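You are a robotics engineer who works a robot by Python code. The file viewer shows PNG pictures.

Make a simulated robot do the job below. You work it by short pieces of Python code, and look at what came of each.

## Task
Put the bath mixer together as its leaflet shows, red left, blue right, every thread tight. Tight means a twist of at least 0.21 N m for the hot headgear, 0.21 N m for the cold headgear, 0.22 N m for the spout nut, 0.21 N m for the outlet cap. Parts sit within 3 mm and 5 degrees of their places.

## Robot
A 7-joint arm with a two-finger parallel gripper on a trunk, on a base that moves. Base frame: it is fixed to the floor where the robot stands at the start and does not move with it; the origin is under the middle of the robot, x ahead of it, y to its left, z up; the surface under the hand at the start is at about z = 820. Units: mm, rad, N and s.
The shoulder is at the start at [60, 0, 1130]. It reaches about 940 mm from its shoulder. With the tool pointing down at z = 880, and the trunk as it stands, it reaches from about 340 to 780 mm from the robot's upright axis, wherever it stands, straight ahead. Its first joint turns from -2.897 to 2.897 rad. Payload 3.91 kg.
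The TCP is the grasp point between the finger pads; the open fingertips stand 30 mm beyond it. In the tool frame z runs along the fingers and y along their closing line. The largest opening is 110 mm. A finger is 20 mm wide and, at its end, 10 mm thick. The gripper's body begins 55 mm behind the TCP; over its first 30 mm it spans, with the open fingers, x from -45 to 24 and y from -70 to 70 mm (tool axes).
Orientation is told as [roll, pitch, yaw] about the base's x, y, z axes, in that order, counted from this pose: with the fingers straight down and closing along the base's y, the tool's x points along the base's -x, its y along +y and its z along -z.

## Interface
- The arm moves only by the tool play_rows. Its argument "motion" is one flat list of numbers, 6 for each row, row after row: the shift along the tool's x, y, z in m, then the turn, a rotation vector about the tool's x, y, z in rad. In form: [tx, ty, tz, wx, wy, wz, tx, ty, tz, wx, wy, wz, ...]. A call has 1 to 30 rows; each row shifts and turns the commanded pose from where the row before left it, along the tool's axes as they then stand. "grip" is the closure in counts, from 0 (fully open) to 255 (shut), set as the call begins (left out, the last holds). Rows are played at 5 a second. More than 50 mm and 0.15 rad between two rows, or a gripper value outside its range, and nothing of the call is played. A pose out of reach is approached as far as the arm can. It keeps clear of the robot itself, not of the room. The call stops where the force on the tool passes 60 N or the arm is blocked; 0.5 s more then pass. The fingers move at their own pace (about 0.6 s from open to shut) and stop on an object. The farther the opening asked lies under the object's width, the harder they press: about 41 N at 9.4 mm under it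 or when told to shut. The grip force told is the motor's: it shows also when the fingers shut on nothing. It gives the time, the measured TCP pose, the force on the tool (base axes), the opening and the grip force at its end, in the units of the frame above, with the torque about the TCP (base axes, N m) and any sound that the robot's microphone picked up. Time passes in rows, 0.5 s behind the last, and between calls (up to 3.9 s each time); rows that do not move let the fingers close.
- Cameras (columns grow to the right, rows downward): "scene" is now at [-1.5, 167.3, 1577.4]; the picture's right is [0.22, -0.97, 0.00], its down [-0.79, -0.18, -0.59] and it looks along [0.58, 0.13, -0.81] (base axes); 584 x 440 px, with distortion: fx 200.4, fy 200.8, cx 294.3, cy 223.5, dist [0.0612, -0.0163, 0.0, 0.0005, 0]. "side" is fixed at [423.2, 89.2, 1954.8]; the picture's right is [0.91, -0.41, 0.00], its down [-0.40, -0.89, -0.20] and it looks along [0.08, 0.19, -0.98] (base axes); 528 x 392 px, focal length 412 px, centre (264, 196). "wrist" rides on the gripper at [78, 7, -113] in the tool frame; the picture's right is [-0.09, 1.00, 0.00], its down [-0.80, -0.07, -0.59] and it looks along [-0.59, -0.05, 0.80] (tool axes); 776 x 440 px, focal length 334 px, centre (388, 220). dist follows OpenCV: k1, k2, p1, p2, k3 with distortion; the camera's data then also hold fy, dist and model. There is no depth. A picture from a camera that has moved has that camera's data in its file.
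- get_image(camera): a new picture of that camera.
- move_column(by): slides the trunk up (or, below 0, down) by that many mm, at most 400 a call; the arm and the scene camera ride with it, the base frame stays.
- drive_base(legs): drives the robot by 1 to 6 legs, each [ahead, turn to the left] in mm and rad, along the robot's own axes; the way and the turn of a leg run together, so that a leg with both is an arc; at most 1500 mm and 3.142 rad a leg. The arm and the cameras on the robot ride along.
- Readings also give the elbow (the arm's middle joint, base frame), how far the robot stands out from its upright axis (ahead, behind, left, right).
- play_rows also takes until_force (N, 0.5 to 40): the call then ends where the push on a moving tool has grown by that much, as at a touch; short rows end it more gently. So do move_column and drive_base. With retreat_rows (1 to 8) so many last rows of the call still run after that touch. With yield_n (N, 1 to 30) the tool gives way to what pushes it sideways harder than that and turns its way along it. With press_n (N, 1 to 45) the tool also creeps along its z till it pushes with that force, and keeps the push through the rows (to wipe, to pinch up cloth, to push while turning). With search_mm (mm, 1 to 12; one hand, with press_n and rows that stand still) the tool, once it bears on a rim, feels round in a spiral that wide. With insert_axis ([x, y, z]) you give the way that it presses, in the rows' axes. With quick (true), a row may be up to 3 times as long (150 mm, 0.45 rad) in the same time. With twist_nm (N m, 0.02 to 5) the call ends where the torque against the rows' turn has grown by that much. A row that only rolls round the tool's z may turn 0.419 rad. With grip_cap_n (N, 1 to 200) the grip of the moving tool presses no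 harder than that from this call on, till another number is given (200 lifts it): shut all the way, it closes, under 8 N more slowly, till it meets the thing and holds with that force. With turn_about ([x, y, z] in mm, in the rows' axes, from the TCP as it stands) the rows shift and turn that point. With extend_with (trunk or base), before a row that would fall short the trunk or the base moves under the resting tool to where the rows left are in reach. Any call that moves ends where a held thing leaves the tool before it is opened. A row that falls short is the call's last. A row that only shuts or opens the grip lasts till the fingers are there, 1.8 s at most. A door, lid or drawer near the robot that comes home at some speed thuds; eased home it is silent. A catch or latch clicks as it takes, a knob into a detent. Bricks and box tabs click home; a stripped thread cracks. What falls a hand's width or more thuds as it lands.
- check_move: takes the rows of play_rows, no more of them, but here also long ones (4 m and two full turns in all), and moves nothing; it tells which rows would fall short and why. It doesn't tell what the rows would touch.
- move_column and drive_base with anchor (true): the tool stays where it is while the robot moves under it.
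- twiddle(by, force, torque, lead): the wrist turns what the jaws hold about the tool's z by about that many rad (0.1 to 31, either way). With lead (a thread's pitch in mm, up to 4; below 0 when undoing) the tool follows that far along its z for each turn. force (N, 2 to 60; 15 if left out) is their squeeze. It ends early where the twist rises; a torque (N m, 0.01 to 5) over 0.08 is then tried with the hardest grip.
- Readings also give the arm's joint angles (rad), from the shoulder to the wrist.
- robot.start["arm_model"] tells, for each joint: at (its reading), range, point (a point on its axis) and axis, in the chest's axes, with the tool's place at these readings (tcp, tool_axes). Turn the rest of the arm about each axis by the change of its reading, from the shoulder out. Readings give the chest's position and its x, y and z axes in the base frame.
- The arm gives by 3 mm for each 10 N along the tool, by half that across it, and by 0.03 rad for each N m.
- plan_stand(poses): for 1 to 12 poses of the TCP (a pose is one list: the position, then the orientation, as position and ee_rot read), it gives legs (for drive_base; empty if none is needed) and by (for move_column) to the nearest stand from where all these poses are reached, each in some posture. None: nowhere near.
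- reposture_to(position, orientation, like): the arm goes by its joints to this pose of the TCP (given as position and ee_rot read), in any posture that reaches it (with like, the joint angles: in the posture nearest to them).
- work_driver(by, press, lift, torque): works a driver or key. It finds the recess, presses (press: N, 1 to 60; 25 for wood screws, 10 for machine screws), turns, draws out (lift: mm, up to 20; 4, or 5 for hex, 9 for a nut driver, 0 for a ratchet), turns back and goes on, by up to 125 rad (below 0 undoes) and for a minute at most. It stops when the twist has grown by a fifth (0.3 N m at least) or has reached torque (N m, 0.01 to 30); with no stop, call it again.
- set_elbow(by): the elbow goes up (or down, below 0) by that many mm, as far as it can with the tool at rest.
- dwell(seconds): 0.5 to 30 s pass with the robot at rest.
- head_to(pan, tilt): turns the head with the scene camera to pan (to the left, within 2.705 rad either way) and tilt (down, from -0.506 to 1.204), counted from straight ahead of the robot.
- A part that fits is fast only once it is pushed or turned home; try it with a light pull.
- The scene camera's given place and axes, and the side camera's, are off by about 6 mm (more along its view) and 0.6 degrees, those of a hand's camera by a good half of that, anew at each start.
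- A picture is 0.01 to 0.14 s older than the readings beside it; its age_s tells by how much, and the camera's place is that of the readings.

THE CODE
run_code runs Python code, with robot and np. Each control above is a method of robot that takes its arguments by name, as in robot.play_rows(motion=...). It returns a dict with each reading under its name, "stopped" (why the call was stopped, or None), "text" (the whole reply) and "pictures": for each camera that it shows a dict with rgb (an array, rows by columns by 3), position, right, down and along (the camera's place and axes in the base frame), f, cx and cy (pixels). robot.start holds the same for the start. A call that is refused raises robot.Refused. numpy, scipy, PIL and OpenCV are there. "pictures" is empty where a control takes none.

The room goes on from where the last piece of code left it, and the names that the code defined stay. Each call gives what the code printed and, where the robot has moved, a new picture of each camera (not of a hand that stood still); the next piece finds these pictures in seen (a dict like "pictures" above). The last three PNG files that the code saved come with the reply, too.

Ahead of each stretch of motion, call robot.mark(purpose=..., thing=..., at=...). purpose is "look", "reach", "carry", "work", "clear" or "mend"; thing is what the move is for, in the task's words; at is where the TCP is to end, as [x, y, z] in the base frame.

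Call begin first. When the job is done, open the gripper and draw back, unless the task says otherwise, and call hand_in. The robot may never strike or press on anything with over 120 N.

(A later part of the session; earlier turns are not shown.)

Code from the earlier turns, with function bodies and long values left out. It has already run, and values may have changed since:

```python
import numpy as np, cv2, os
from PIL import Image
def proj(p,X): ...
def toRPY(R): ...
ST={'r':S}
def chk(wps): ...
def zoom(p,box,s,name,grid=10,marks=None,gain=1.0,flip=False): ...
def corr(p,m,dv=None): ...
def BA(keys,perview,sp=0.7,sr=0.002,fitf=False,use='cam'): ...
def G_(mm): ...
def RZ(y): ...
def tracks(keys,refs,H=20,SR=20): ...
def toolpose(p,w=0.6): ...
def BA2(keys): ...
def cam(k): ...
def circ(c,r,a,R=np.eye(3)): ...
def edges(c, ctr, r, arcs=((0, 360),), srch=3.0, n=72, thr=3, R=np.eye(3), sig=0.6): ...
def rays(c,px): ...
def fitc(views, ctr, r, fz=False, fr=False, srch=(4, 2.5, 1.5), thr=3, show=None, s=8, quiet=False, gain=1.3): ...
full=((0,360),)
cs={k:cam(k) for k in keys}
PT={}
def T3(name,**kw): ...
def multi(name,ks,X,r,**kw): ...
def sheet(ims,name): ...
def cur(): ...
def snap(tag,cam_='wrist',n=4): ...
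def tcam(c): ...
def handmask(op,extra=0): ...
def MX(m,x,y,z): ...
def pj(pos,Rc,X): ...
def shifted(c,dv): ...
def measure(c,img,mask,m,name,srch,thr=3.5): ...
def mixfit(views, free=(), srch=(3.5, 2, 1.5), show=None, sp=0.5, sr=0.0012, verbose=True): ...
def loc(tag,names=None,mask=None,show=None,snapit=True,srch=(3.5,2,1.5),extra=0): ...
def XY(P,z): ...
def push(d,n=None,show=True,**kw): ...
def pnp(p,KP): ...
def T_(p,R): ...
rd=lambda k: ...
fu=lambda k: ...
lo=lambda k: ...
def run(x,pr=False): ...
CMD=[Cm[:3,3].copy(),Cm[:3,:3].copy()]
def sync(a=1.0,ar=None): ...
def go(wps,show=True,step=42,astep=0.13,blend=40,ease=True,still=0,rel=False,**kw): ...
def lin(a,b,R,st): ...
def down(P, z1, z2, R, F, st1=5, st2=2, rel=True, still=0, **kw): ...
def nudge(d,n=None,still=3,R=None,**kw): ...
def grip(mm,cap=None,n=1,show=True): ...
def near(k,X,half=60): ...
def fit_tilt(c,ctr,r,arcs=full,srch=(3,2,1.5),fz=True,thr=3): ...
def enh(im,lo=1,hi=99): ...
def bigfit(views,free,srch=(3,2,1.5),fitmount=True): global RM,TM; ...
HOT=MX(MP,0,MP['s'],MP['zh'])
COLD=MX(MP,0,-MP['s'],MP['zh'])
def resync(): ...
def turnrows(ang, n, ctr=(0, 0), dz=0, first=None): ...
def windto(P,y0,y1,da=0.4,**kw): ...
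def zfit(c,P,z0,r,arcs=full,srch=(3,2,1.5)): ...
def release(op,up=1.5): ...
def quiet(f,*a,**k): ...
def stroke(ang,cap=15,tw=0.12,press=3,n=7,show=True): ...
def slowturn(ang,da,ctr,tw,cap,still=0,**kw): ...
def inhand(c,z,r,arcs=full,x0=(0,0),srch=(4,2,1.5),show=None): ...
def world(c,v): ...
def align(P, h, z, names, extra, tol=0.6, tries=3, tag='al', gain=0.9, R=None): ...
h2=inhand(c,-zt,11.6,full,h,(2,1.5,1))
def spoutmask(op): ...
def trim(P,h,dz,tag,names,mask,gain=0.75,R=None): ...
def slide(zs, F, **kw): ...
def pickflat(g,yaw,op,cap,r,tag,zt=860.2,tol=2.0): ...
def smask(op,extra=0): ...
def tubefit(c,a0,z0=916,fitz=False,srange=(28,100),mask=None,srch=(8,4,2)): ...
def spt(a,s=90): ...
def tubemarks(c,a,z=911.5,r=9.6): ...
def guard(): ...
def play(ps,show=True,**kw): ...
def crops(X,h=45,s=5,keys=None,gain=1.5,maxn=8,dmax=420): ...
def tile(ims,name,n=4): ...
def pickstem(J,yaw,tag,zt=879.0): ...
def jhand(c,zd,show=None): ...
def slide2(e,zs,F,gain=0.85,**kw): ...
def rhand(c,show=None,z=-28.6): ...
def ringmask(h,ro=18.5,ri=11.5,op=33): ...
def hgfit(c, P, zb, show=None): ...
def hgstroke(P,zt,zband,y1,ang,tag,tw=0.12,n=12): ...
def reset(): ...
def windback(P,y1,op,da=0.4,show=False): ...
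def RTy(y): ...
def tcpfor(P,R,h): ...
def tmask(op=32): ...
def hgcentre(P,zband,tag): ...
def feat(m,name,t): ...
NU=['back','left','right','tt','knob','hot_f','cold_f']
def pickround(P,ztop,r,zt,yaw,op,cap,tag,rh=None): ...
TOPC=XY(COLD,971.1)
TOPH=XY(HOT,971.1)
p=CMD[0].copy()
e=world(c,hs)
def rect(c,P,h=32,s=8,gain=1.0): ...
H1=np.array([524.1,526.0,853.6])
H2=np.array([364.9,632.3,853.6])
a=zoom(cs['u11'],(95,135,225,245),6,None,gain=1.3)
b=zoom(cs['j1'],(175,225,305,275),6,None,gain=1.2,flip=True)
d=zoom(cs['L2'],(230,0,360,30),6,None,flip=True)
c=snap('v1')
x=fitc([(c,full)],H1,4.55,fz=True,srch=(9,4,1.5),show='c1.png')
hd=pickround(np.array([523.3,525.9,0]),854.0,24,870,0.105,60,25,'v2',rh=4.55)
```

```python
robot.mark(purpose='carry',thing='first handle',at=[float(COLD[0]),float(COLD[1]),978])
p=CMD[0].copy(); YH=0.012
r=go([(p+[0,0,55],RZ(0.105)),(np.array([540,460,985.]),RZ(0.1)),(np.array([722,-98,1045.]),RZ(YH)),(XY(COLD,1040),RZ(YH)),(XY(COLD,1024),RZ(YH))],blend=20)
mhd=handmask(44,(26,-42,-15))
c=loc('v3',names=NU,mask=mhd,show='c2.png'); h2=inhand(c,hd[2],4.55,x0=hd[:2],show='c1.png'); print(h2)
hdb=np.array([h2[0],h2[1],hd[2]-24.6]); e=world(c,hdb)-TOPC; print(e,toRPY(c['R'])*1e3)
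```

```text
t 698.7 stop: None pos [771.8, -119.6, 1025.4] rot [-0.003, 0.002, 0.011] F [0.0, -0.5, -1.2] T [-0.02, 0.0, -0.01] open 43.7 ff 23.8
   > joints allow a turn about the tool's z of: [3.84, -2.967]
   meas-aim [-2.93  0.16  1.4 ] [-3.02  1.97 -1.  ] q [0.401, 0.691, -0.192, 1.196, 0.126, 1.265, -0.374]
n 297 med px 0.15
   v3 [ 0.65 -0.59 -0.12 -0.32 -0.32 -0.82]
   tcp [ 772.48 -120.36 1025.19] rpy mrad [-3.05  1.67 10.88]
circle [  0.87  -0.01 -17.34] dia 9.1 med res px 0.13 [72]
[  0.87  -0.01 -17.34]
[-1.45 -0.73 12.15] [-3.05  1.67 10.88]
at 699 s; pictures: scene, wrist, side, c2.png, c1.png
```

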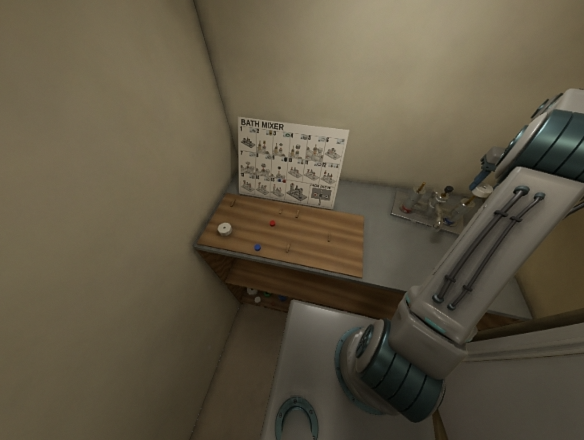

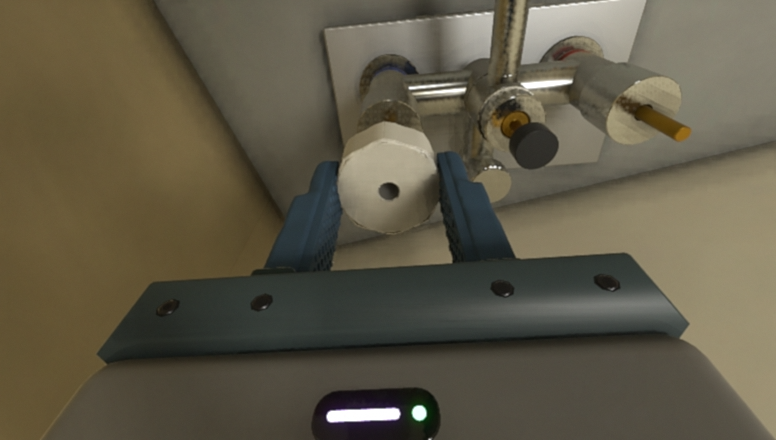

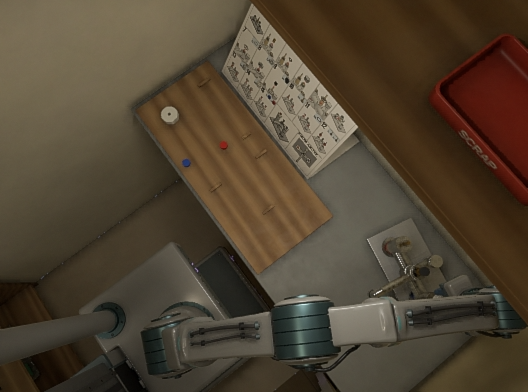

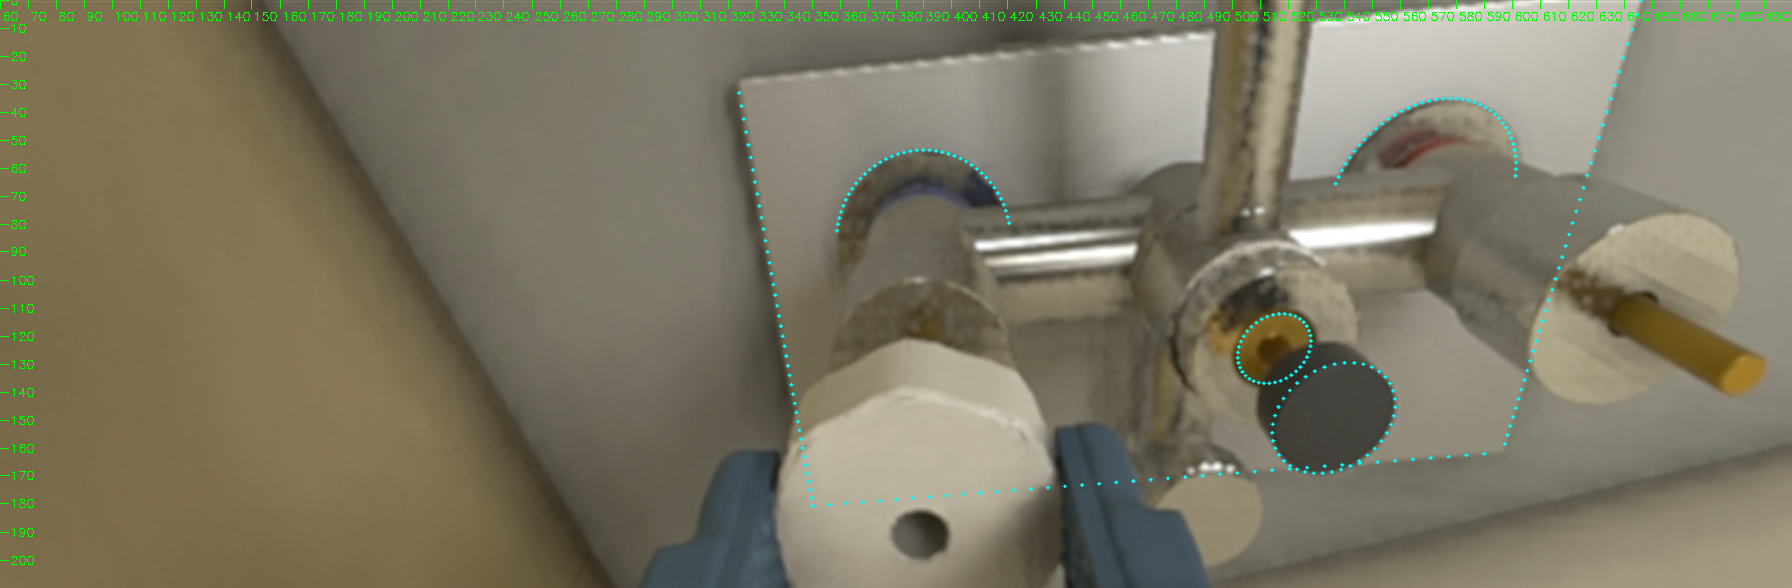

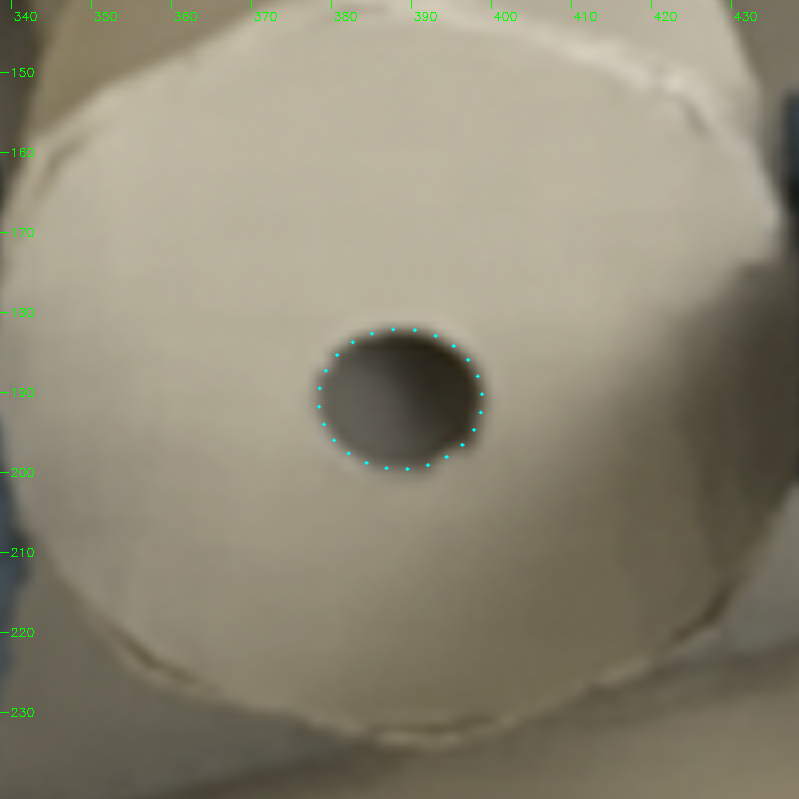

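```python
sync(0,0.6)
c,e=trim(TOPC,hdb,-8.5,'v4',NU,mhd,gain=0.75,R=RZ(YH))
if np.linalg.norm(e[:2])>0.7: c,e=trim(TOPC,hdb,-1,'v4',NU,mhd,gain=0.8)
if np.linalg.norm(e[:2])<0.9:
    z=c['tcp'][2]-e[2]
    r=slide2(e,[(z-5,1.2),(z-28,3),(z-40,1.4)],5,gain=0.7)
    c=loc('v5',names=NU,mask=mhd); e=world(c,hdb)-XY(COLD,937); print(e); zoom(c,(328,110,448,250),6,'c1.png',gain=1.2)
```

```text
off [0.82 0.58 5.73] tcp [ 774.7  -119.04 1018.77] F [0.1, 0.3, -1.4] rpy [-3.27  0.49 11.2 ]
   off [-0.04 -0.06  5.33] tcp [ 773.85 -119.69 1018.37] F [-0.6, 0.1, -0.5] rpy [-3.16  0.77 10.82]
t 706.2 stop: stopped in row 26: the force on the tool changed by as much as was asked; the commanded pose now lies on the row's line, as far along as the tool got pos [774.5, -120.1, 978.9] rot [-0.003, 0.0, 0.011] F [-0.6, 0.2, 0.1] T [-0.03, 0.04, 0.01] open 43.7 ff 23.1
   > joints allow a turn about the tool's z of: [3.84, -3.142]
   > stopped in row 26: the force on the tool changed by as much as was asked; the commanded pose now lies on the row's line, as far along as the tool got
n 288 med px 0.18
   v5 [-0.38  0.45  0.02  0.    0.69 -0.71]
   tcp [ 774.85 -119.17  979.43] rpy mrad [-3.83  0.23 11.12]
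[0.99 0.43 0.49]
at 706 s; pictures: scene, wrist, side, c1.png
```

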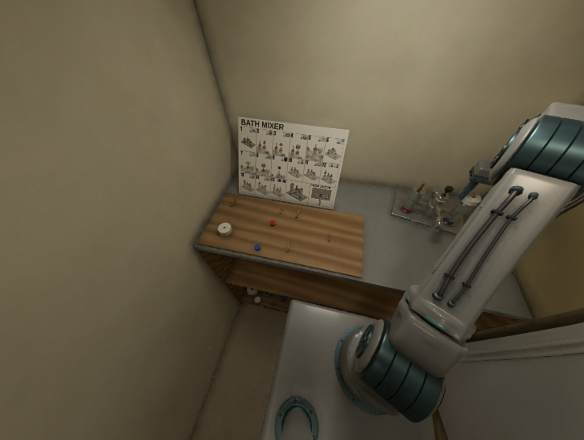

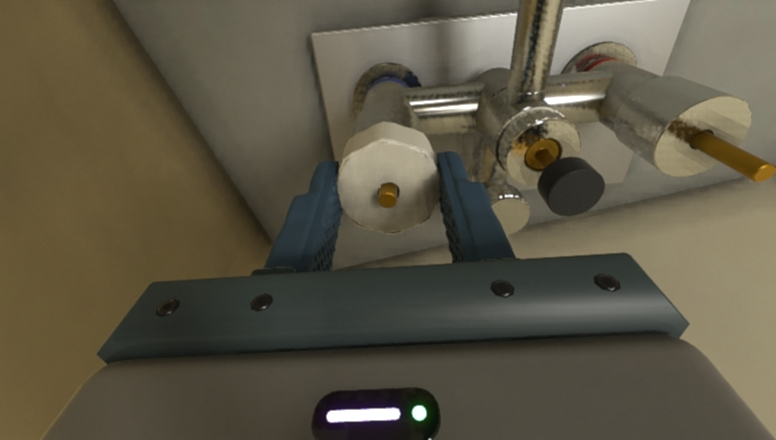

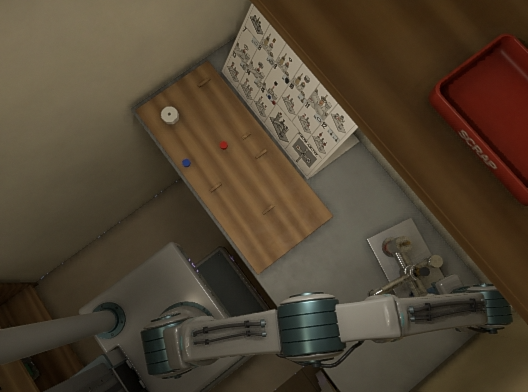

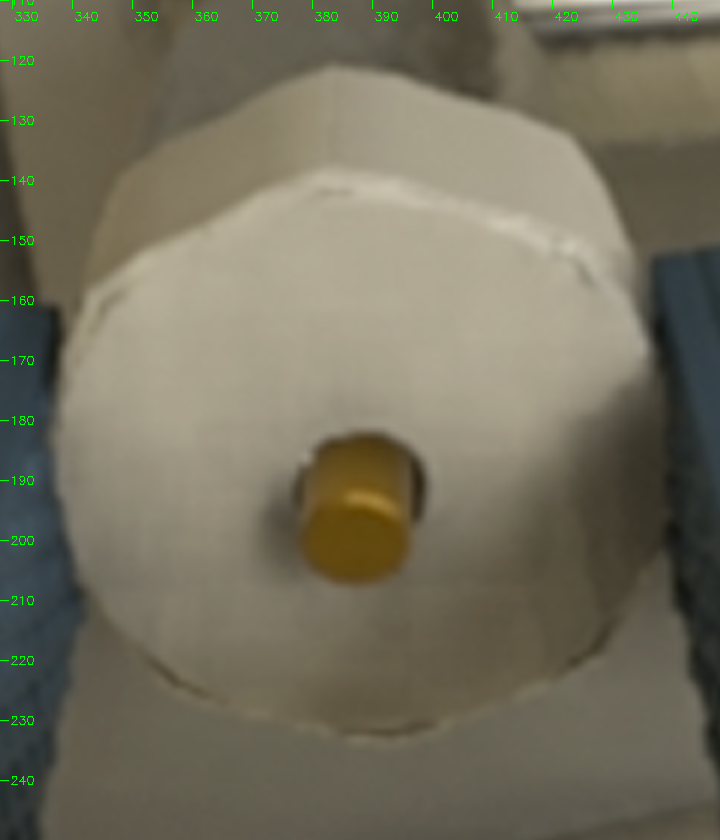

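```python
CMD[0]=cur()[0]+[-0.5,-0.3,0]; CMD[0]=cur()[0]; sync(0,0.6)
robot.mark(purpose='work',thing='first handle',at=[float(COLD[0]),float(COLD[1]),978])
r=slide([(968,1.6)],18,grip=255,grip_cap_n=200)
c=loc('v6',names=NU,mask=mhd); e=world(c,hdb)-XY(COLD,937); print(e); zoom(c,(328,110,448,250),6,'c1.png',gain=1.2)
```

```text
t 708.4 stop: stopped in row 8: the force on the tool changed by as much as was asked; the commanded pose now lies on the row's line, as far along as the tool got pos [774.2, -120.5, 979.0] rot [-0.007, -0.006, 0.012] F [0.2, 0.1, 2.9] T [-0.01, 0.03, -0.05] open 43.5 ff 39.7
   > joints allow a turn about the tool's z of: [3.84, -3.142]
   > stopped in row 8: the force on the tool changed by as much as was asked; the commanded pose now lies on the row's line, as far along as the tool got
n 294 med px 0.2
   v6 [ 0.07  0.61  0.2  -0.   -0.79 -1.24]
   tcp [ 774.65 -119.48  979.44] rpy mrad [-6.43 -6.66 11.4 ]
[1.08 0.02 0.51]
at 708 s; pictures: scene, wrist, side, c1.png
```

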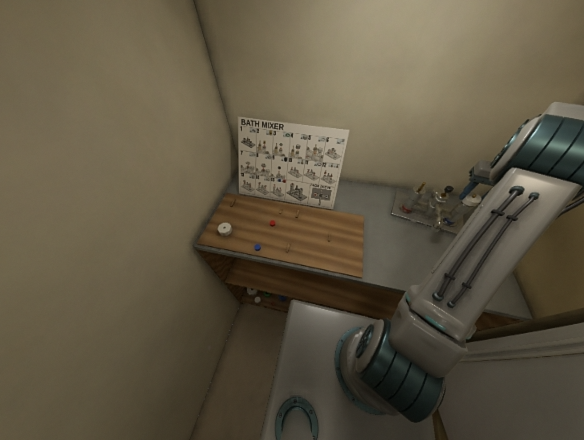

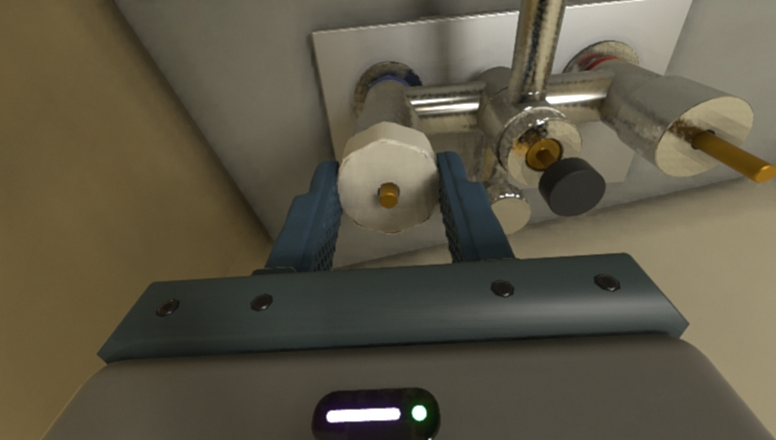

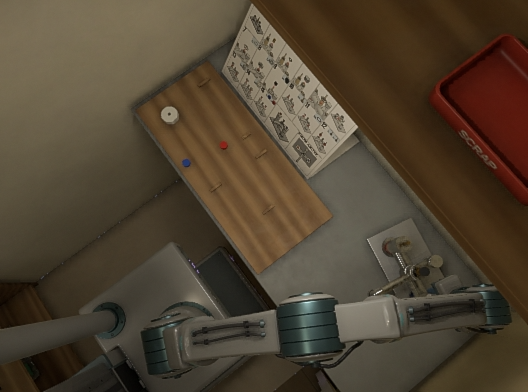

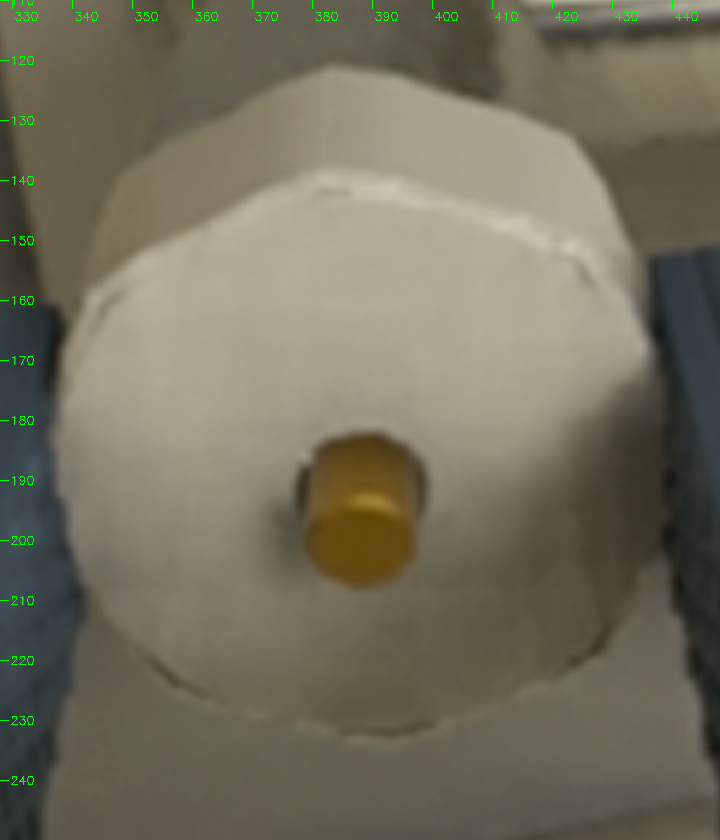

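```python
CMD[0]=cur()[0]; sync(0,0.7)
robot.mark(purpose='clear',thing='first handle',at=[float(COLD[0]),float(COLD[1]),1020])
nudge([0,0,0],n=1,still=0,grip=G_(58),show=False)
r=go([(XY(COLD,1020),RZ(YH))],step=25,grip=G_(60))
c=loc('v7',names=NU,mask=handmask(60))
robot.mark(purpose='reach',thing='second handle',at=[364.9,632.3,870])
sync(0,0.7)
r=go([(np.array([712,-88,1028.]),RZ(0.0)),(np.array([388,590,955.]),RZ(-0.026)),(XY(H2,930),RZ(-0.026)),(XY(H2,901),RZ(-0.026))],blend=25,grip=G_(62))
c=snap('v8'); x=fitc([(c,full)],XY(H2,854.2),4.55,fz=True,srch=(9,4,1.5),show='c1.png')
```

```text
t 710.0 stop: None pos [773.3, -120.6, 1020.4] rot [0.002, -0.001, 0.012] F [0.5, -0.5, -1.4] T [-0.01, 0.01, 0.02] open 59.9 ff 0.1
   > joints allow a turn about the tool's z of: [3.84, -2.967]
   meas-aim [-1.43 -0.84  0.4 ] [ 2.01 -0.98  0.  ] q [0.408, 0.698, -0.185, 1.199, 0.127, 1.253, -0.374]
n 346 med px 0.19
   v7 [ 0.45  1.26 -0.79  0.22  0.25 -0.38]
   tcp [ 773.61 -120.08 1019.8 ] rpy mrad [ 2.3  -1.57 11.33]
t 715.0 stop: None pos [363.5, 631.2, 902.1] rot [0.002, 0.005, -0.027] F [-0.9, 0.3, 0.1] T [0.01, -0.03, -0.02] open 62.1 ff 0.1
   > joints allow a turn about the tool's z of: [2.269, -4.887]
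   meas-aim [-1.4 -1.1  1.1] [ 2.13  4.95 -1.  ] q [-0.96, 0.789, 0.127, 1.379, -0.103, 0.979, 1.361]
circle [365.79 631.34 854.2 ] dia 9.21 med res px 0.13 [72]
at 715 s; pictures: scene, wrist, side, c1.png
```

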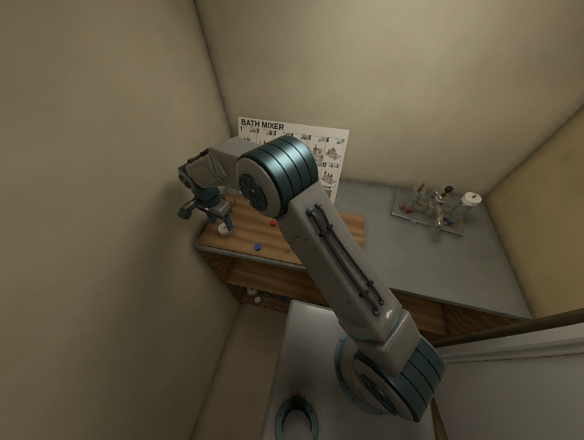

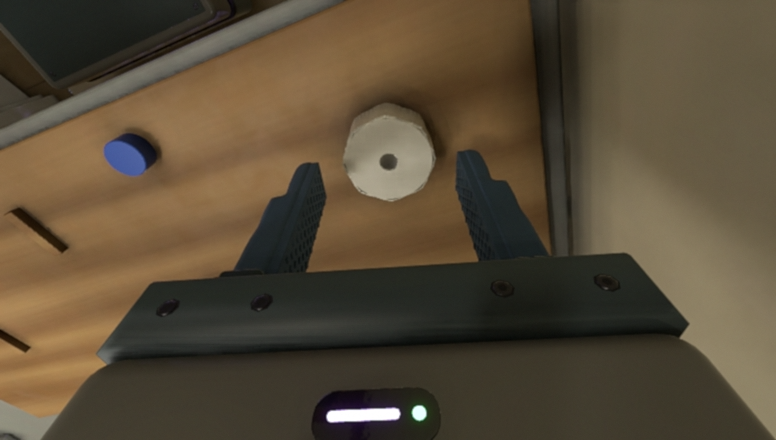

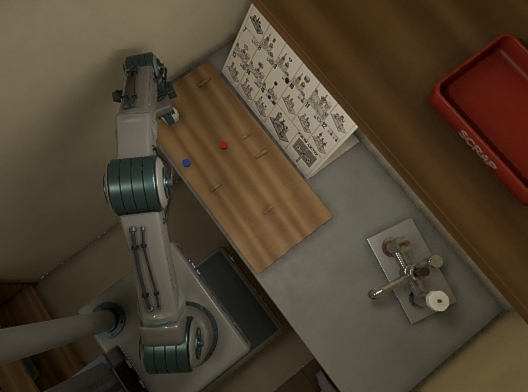

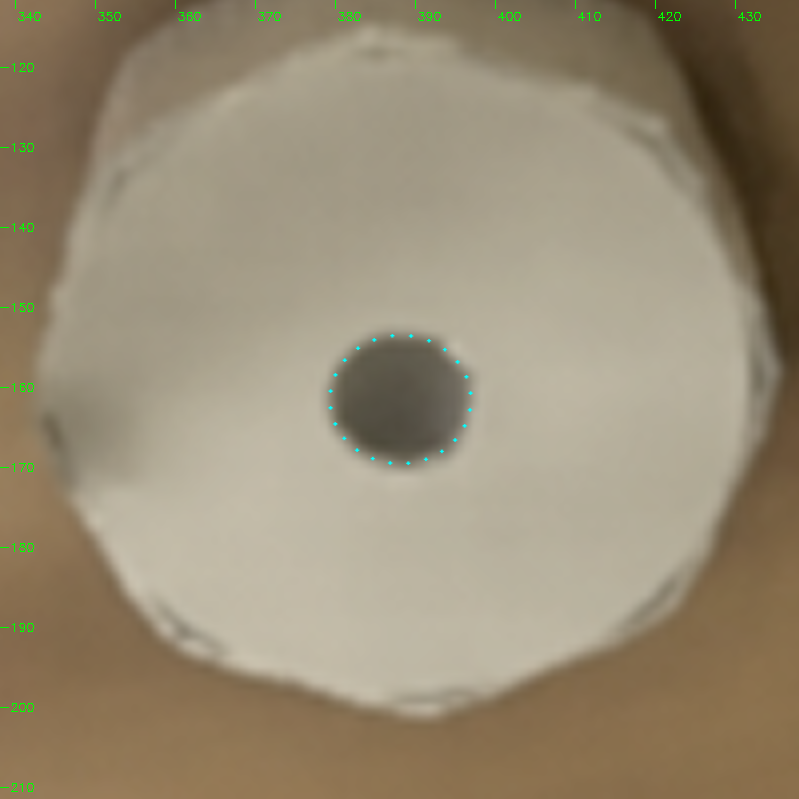

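```python
hd=pickround(np.array([365.5,631.6,0]),854.2,24,869.5,-0.026,58,25,'v9',rh=4.55)
assert 42<ST['r']['opening']<47
robot.mark(purpose='carry',thing='second handle',at=[float(HOT[0]),float(HOT[1]),978])
p=CMD[0].copy()
r=go([(p+[0,-3,55],RZ(-0.026)),(np.array([405,570,980.]),RZ(-0.02)),(np.array([748,68,1045.]),RZ(YH)),(XY(HOT,1040),RZ(YH)),(XY(HOT,1023),RZ(YH))],blend=20)
c=loc('v10',names=NU,mask=mhd); h2=inhand(c,hd[2],4.55,x0=hd[:2]); print(h2)
hdb=np.array([h2[0],h2[1],hd[2]-24.8]); e=world(c,hdb)-TOPH; print(e,toRPY(c['R'])*1e3)
assert e[2]>6
sync(0,0.6)
c,e=trim(TOPH,hdb,-(e[2]-4),'v11',NU,mhd,gain=0.7,R=RZ(YH))
```

```text
t 716.7 stop: None pos [365.3, 632.3, 870.5] rot [0.002, 0.005, -0.027] F [0.3, -0.2, -0.6] T [-0.04, 0.03, -0.01] open 57.9 ff 0.0
   > joints allow a turn about the tool's z of: [2.269, -4.887]
   meas-aim [-0.2  0.7  1. ] [ 2.13  4.95 -1.  ] q [-0.963, 0.838, 0.12, 1.391, -0.106, 0.918, 1.363]
circle [365.65 631.68 854.2 ] dia 9.54 med res px 0.17 [70]
in tool [  0.85  -0.6  -15.09] [364.89 632.28 869.29]
t 718.0 stop: None pos [365.8, 631.8, 870.5] rot [0.002, 0.005, -0.027] F [0.8, -0.6, -0.6] T [0.04, -0.02, -0.03] open 43.8 ff 24.9
   > mean force: [0.11, -0.05, -0.1]
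   > joints allow a turn about the tool's z of: [2.269, -4.887]
circle [  0.88  -0.08 -15.1 ] dia 9.76 med res px 0.2 [72]
[  0.88  -0.08 -15.1 ] [365.39 631.81 869.3 ] [  1.27   4.79 -25.82]
t 722.7 stop: None pos [772.1, 30.5, 1026.0] rot [0.0, -0.001, 0.014] F [0.4, -1.2, 0.2] T [0.02, -0.02, -0.03] open 43.8 ff 25.0
   > joints allow a turn about the tool's z of: [3.491, -3.491]
   meas-aim [-0.79  0.29  3.  ] [ 0.01 -1.    2.  ] q [0.206, 0.614, -0.093, 1.325, 0.058, 1.206, -0.089]
n 315 med px 0.17
   v10 [ 0.64 -0.13 -0.2   0.44  2.35 -1.18]
   tcp [ 771.97   29.97 1024.81] rpy mrad [ 0.74  2.92 12.85]
circle [  0.67  -0.01 -15.1 ] dia 9.02 med res px 0.11 [72]
[  0.67  -0.01 -15.1 ]
[-0.37 -0.21 13.81] [ 0.74  2.92 12.85]
   off [0.55 0.18 3.66] tcp [ 772.88   30.36 1014.66] F [0.9, -0.4, -0.7] rpy [ 0.71  2.6  12.98]
at 724 s; pictures: scene, wrist, side, c1.png
```

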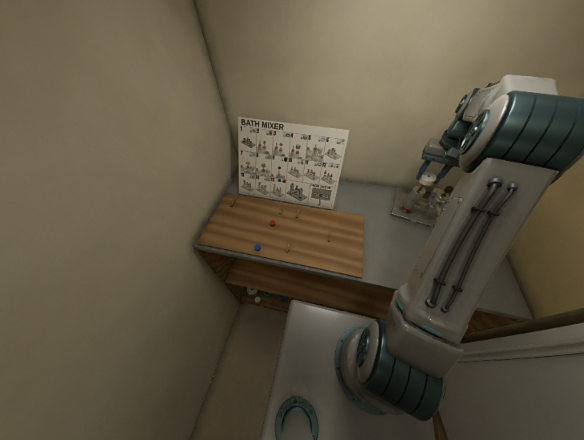

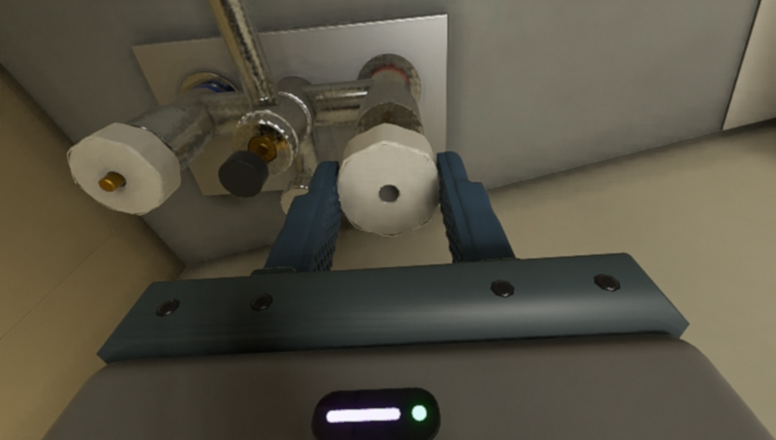

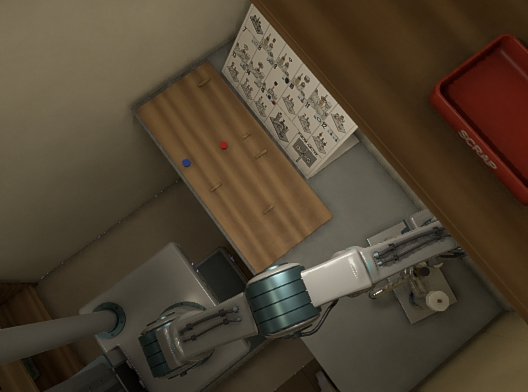

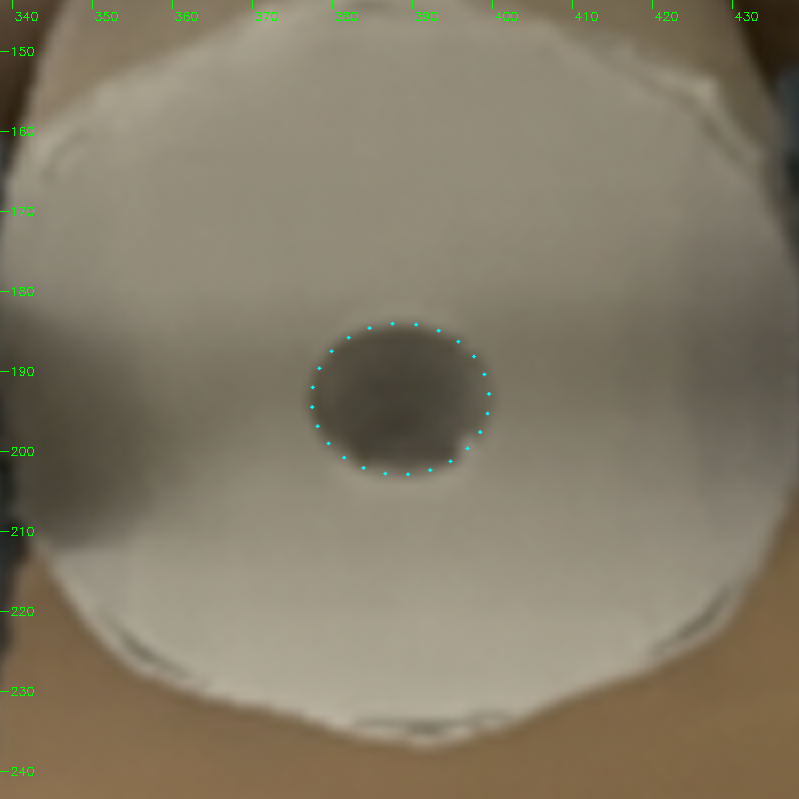

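```python
z=c['tcp'][2]-e[2]
r=slide2(e,[(z-5,1.3),(z-29,3.2),(z-41,1.5)],8,gain=0.5)
c=loc('v12',names=NU,mask=mhd); e=world(c,hdb)-XY(HOT,937); print(e); zoom(c,(328,110,448,250),6,'c1.png',gain=1.2)
def ribtip(k,P,z0):
    return None
i1=multi('holeC',{'v10':near('v10',COLD,110),'v11':near('v11',COLD,110),'v7':near('v7',COLD,110)},XY(COLD,962),4.55,srch=(3,2,1.5),fr=True); print(PT['holeC'][:3]-XY(COLD,0))
ims=[rect(cs[k],XY(COLD,z),s=6) for z in (961,962,963) for k in ('v7','v11')]
tile([np.dstack([ims[i][...,1],ims[i+1][...,1],ims[i+1][...,1]]) for i in (0,2,4)],'c2.png',3)
```

```text
t 728.7 stop: stopped in row 22: the force on the tool changed by as much as was asked; the commanded pose now lies on the row's line, as far along as the tool got pos [772.6, 30.4, 978.1] rot [0.0, 0.0, 0.014] F [-0.1, 1.2, 0.1] T [0.01, 0.04, 0.0] open 43.8 ff 24.7
   > joints allow a turn about the tool's z of: [3.665, -3.491]
   > stopped in row 22: the force on the tool changed by as much as was asked; the commanded pose now lies on the row's line, as far along as the tool got
n 260 med px 0.18
   v12 [ 0.04  0.23  0.04 -0.26  2.09 -0.84]
   tcp [772.62  30.25 978.48] rpy mrad [ 0.53  2.09 12.74]
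[0.32 0.06 1.58]
holeC: circle [ 775.01 -119.35  963.54] dia 9.1 med res px 0.24 [46, 47, 43]
[  0.28   0.42 963.54]
at 729 s; pictures: scene, wrist, side, c1.png, t.png, c2.png
```

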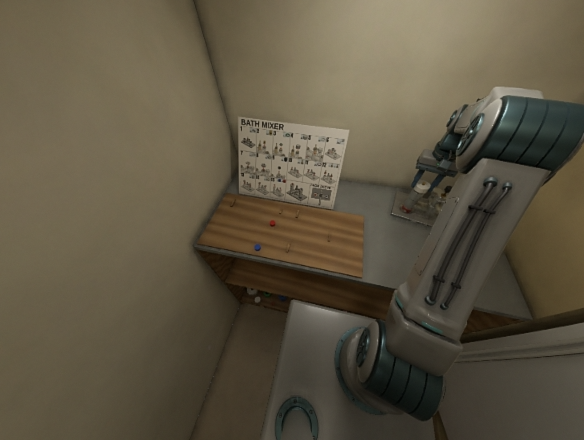

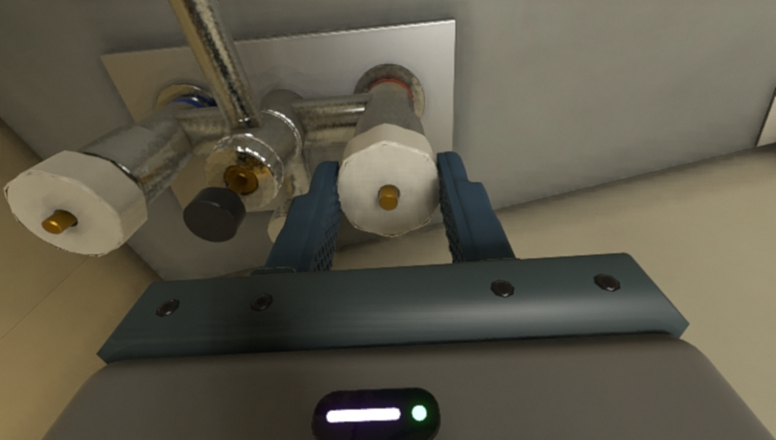

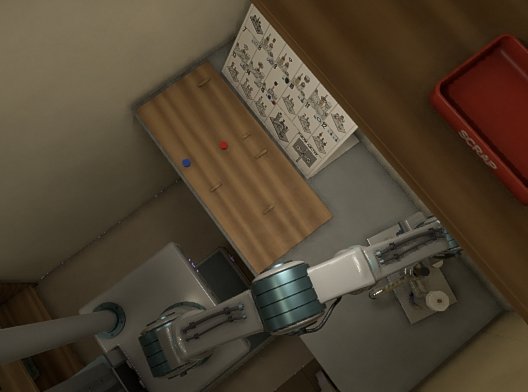

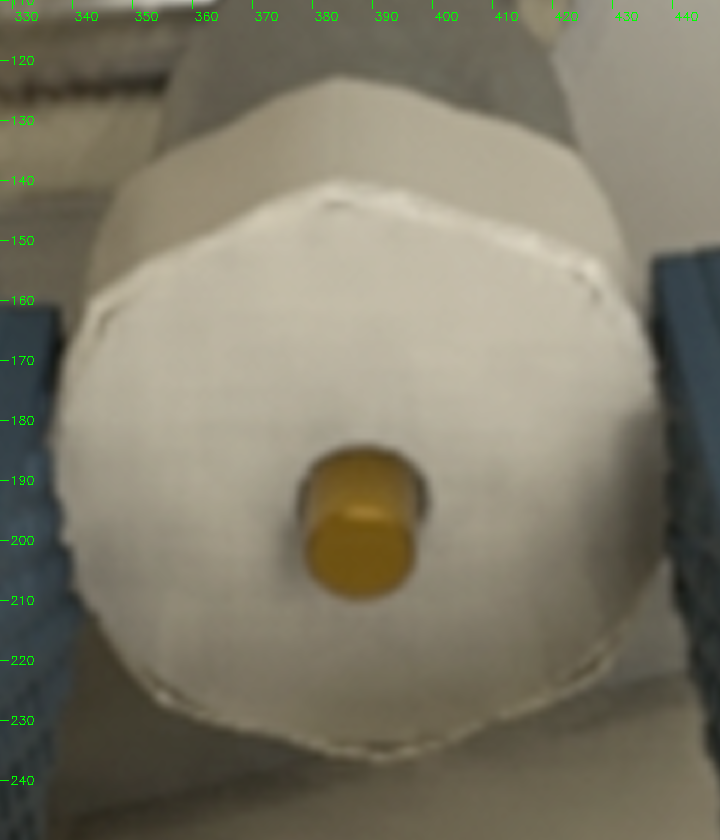

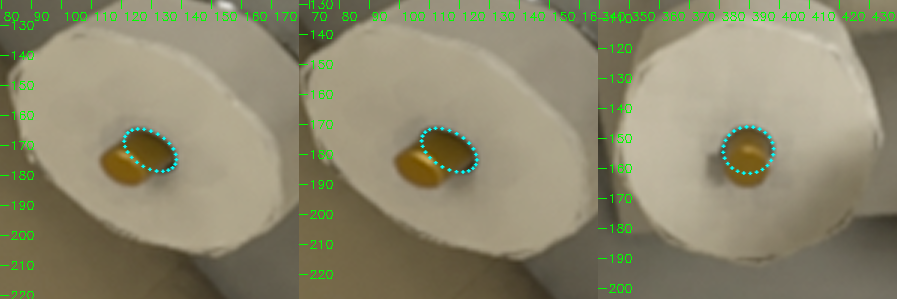

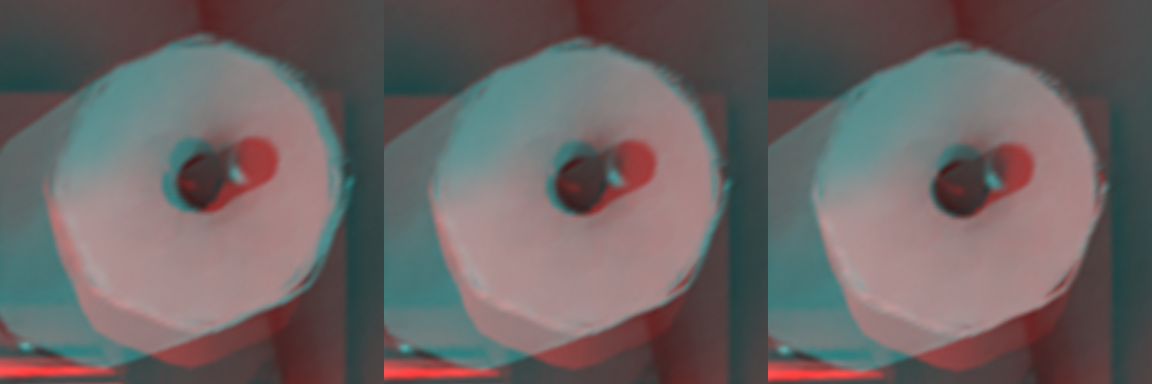

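```python
import inspect
print(cur(), CMD)
```

```text
(array([772.62,  30.25, 978.48]), array([[-1.  , -0.01, -0.  ],
       [-0.01,  1.  ,  0.  ],
       [ 0.  ,  0.  , -1.  ]])) [array([772.6,  30.4, 978.1]), array([[-1.  , -0.01,  0.  ],
       [-0.01,  1.  ,  0.  ],
       [ 0.  ,  0.  , -1.  ]])]
at 729 s; pictures: none, as the robot has not moved
```

```python
print(ST['r']['text'])
for cam_ in ['scene','side','wrist']:
    p=robot.get_image(camera=cam_)['pictures'][cam_]
    Image.fromarray(p['rgb']).resize((p['rgb'].shape[1]*2,p['rgb'].shape[0]*2),Image.LANCZOS).save(f'k_{cam_}.png')
```

```text
time: 728.7
position: [772.6, 30.4, 978.1]
ee_rot: [0.0, 0.0, 0.014]
ft_force: [-0.1, 1.2, 0.1]
torque: [0.01, 0.04, 0.0]
opening: 43.8
finger_force: 24.7
joint angles: [0.208, 0.658, -0.089, 1.386, 0.061, 1.101, -0.093]
elbow: [445.1, 56.3, 1311.7]
joints allow a turn about the tool's z of: [3.665, -3.491]
trunk travel left (down, up): [-476.0, 134.0]
robot x, y, heading: [122.1, 37.0, 0.23]
stands out: [682.0, 259.0, 259.0, 258.0]
chest position: [123.8, 38.8, 1030.6]
chest axes: [[0.9742, 0.2256, -0.0001], [-0.2256, 0.9742, 0.0], [0.0001, 0.0, 1.0]]
head pan, tilt: [0.225, 0.937]
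stopped in row 22: the force on the tool changed by as much as was asked; the commanded pose now lies on the row's line, as far along as the tool got
at 729 s; pictures: k_scene.png, k_side.png, k_wrist.png
```

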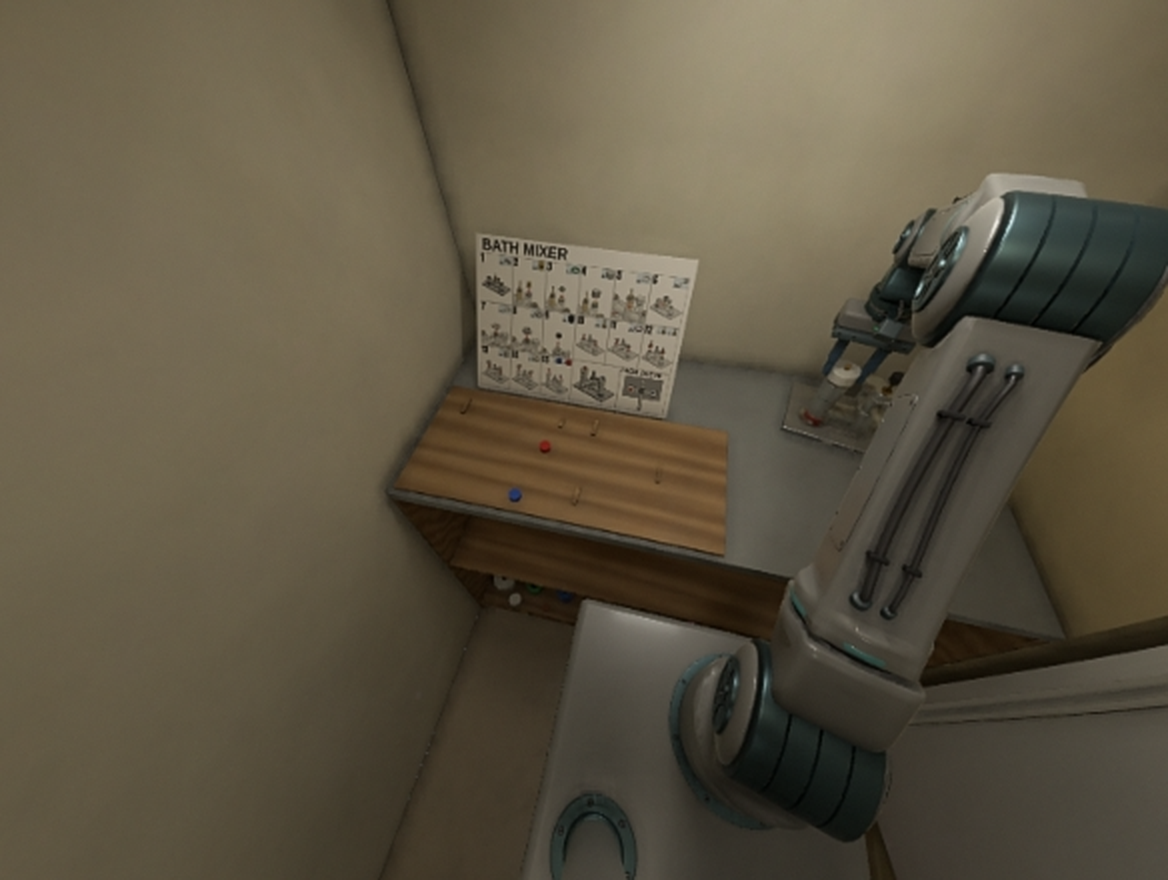

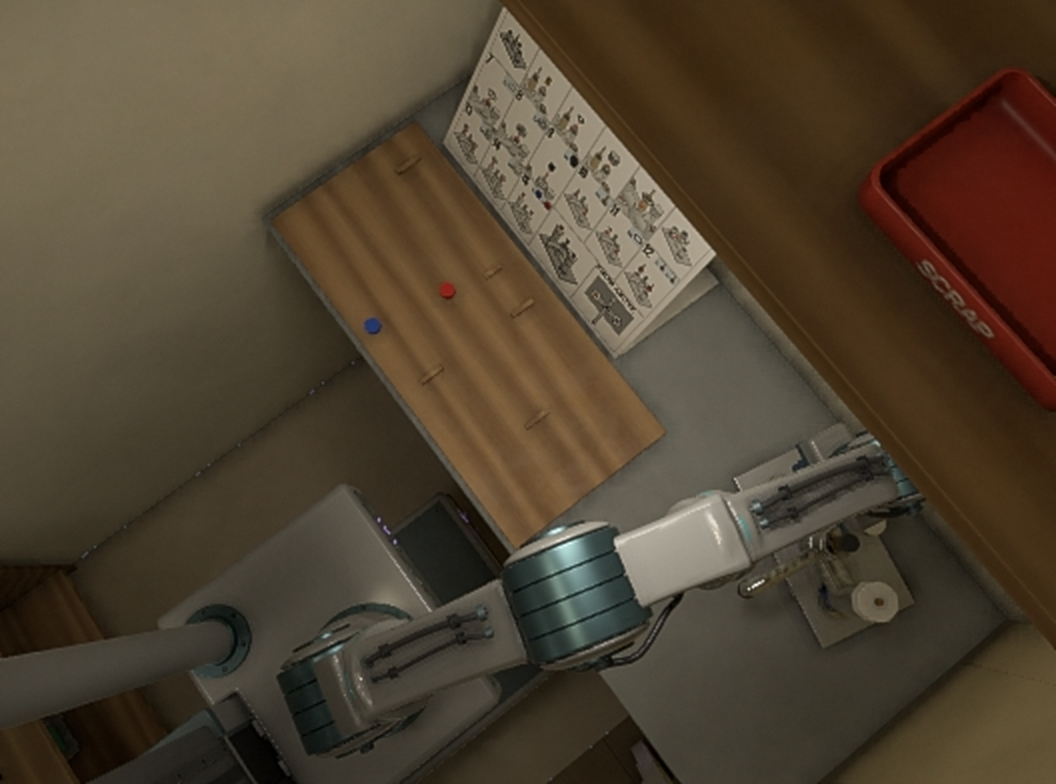

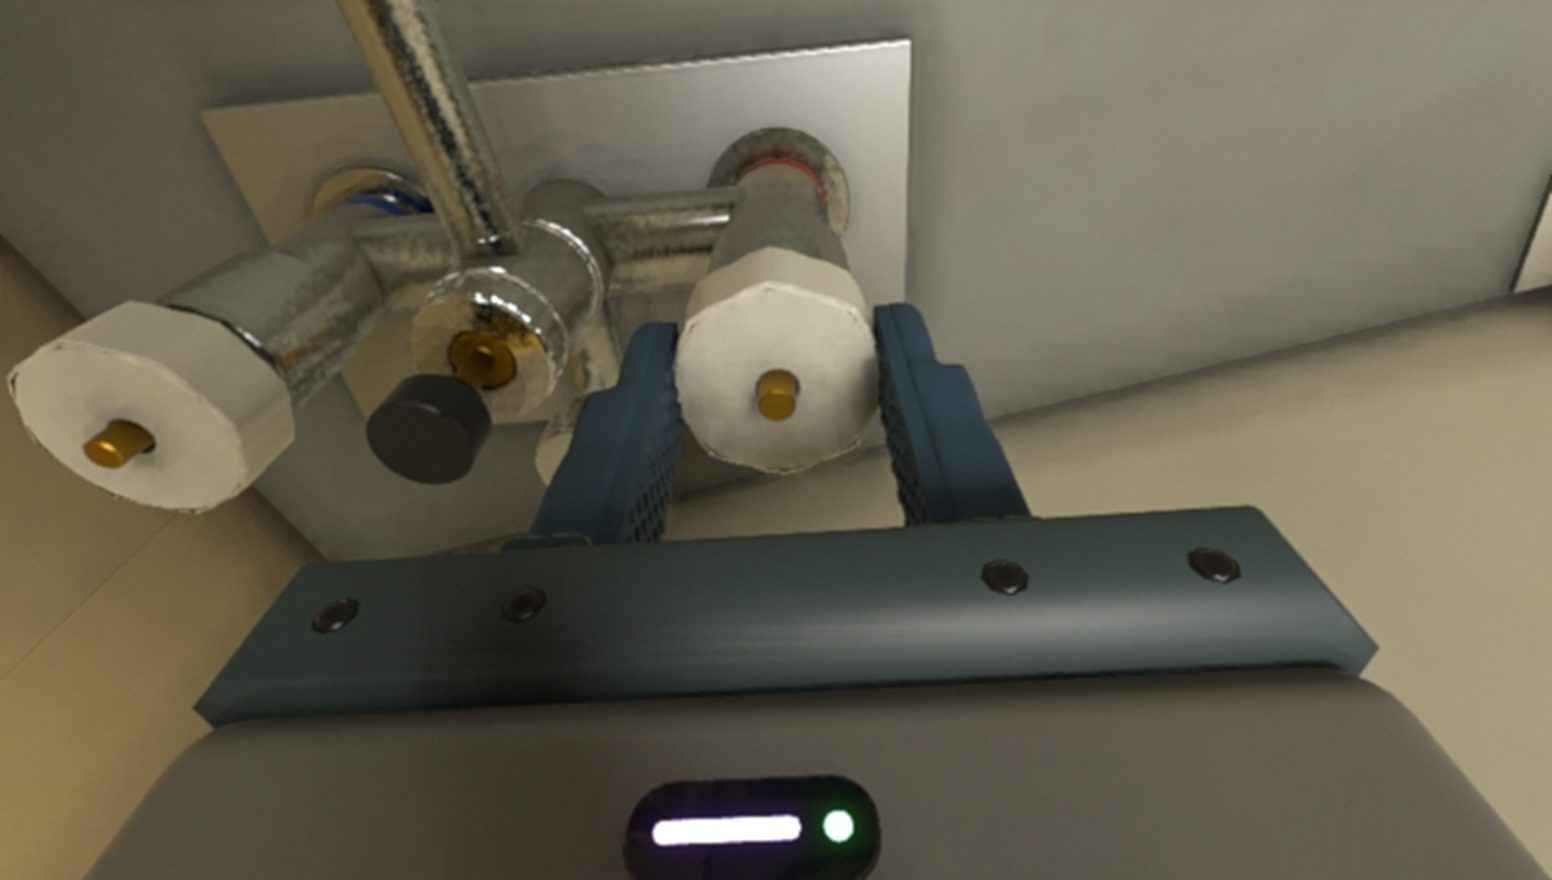

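```python
RB=np.array([471.5,487.4,840.4]); BB=np.array([354.6,483.7,840.4])
a=crops(RB,h=30,s=6,maxn=4); b=crops(BB,h=30,s=6,maxn=4)
while len(a)<4: a.append(np.zeros_like(a[0]))
while len(b)<4: b.append(np.zeros_like(a[0]))
tile(a+b,'btn_crops.png',4)
print({k:v for k,v in PT.items()})
print(list(cs.keys())[-30:])
```

```text
[('v2b', 147), ('v2a', 148), ('y2', 165), ('y3', 165), ('v1', 169), ('u3b', 173), ('u3a', 175), ('j9b', 183), ('j9a', 184), ('y1c', 197), ('y1', 197), ('u2', 202), ('j8', 205), ('a1', 210), ('g1', 226), ('u12b', 227), ('u12a', 229), ('b2b', 230), ('b2a', 230), ('n1', 238), ('s1', 243), ('b1', 244), ('u11', 250), ('k1', 294)]
[('g2', 140), ('g3', 140), ('g4', 141), ('a3', 146), ('a2a', 146), ('g1', 159), ('v9b', 219), ('v9a', 219), ('s1', 227), ('v8', 242)]
{'ringB': array([551.05, 267.67, 827.05,  16.41]), 'white1': array([489.85, 317.56, 829.31,  18.96]), 'nut': array([571.26, 343.39, 840.77,  17.3 ]), 'shroud1': array([485.58, 435.18, 864.83,  20.14]), 'red': array([471.48, 487.35, 840.33,  10.88]), 'handle1': array([524.54, 525.81, 854.13,   4.43]), 'jumper1': array([592.64, 440.61, 833.75,   8.59]), 'bore': array([837.53, -43.88, 890.53,   7.97]), 'outlet': array([837.76, -43.85, 890.39,  12.05]), 'rod': array([773.79, -44.57, 967.58,   3.01]), 'hot': array([772.18,  29.36, 906.02,  10.9 ]), 'cold': array([ 775.19, -122.5 ,  902.61,   12.5 ]), 'collar': array([773.86, -45.51, 890.19,  19.29]), 'redbase': array([471.71, 487.4 , 829.29,  10.88]), 'shroud1base': array([485.77, 434.66, 828.8 ,  20.14]), 'tt': array([773.72, -44.9 , 939.86,   7.69]), 'sh': array([773.82, -45.06, 928.59,  10.65]), 'hubtop': array([374.71, 422.73, 862.13,  18.88]), 'hubin': array([374.89, 422.26, 861.34,  11.65]), 'knob': array([451.47, 265.05, 845.97,  10.72]), 'knobbot':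 array([451.19, 265.49, 835.29,  10.74]), 'j2disc': array([440.04, 523.98, 833.61,   8.8 ]), 'j2top': array([440.39, 523.91, 857.76,   2.75]), 'j1top': array([594.94, 440.31, 856.4 ,   2.64]), 'rA': array([453.58, 197.9 , 830.59,  16.8 ]), 'rAi': array([454.09, 198.03, 830.59,  13.1 ]), 'rB': array([548.36, 265.64, 830.5 ,  15.43]), 'hgRband': array([591.92, 206.84, 861.91,  10.92]), 'hgRbase': array([592.32, 206.66, 851.7 ,  15.77]), 'hgLband': array([421.99, 706.68, 861.33,  11.13]), 'hgLbase': array([422.12, 706.52, 851.24,  15.57]), 'ringHot': array([772.77,  30.69, 900.5 ,  17.34]), 'ringCold': array([ 775.03, -120.15,  898.41,   17.21]), 'stemCold': array([ 774.14, -119.93,  920.08,    2.92]), 'stemHot': array([772.94,  30.05, 919.96,   2.93]), 'sh1': array([485.07, 435.07, 865.76,  20.17]), 'sh1h': array([485.23, 434.88, 865.39,   4.61]), 'sh2': array([472.46, 657.5 , 864.62,  20.26]), 'hd1h': array([523.3 , 526.13, 854.6 ,   4.49]), 'hd2h': array([364.73, 632.1 , 854.47,   4.58]), 'knobtop': array([773.81, -44.88, 976.15,  10.88]), 'hot_f': array([773.3 ,  30.44, 833.9 ,  27.33]), 'cold_f': array([ 774.23, -119.7 ,  834.21,   26.56]), 'shC': array([ 774.54, -120.06,  936.96,   20.47]), 'holeC': array([ 775.01, -119.35,  963.54,    4.55])}
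['u3a', 'u3b', 'u4', 'u5', 'u6', 'u7', 'u8', 'u9', 'u10', 'u11', 'u12a', 'u12b', 'u13', 'u14', 'u15', 'u16', 'v1', 'v2a', 'v2b', 'v3', 'v4', 'v5', 'v6', 'v7', 'v8', 'v9a', 'v9b', 'v10', 'v11', 'v12']
at 729 s; pictures: btn_crops.png
```

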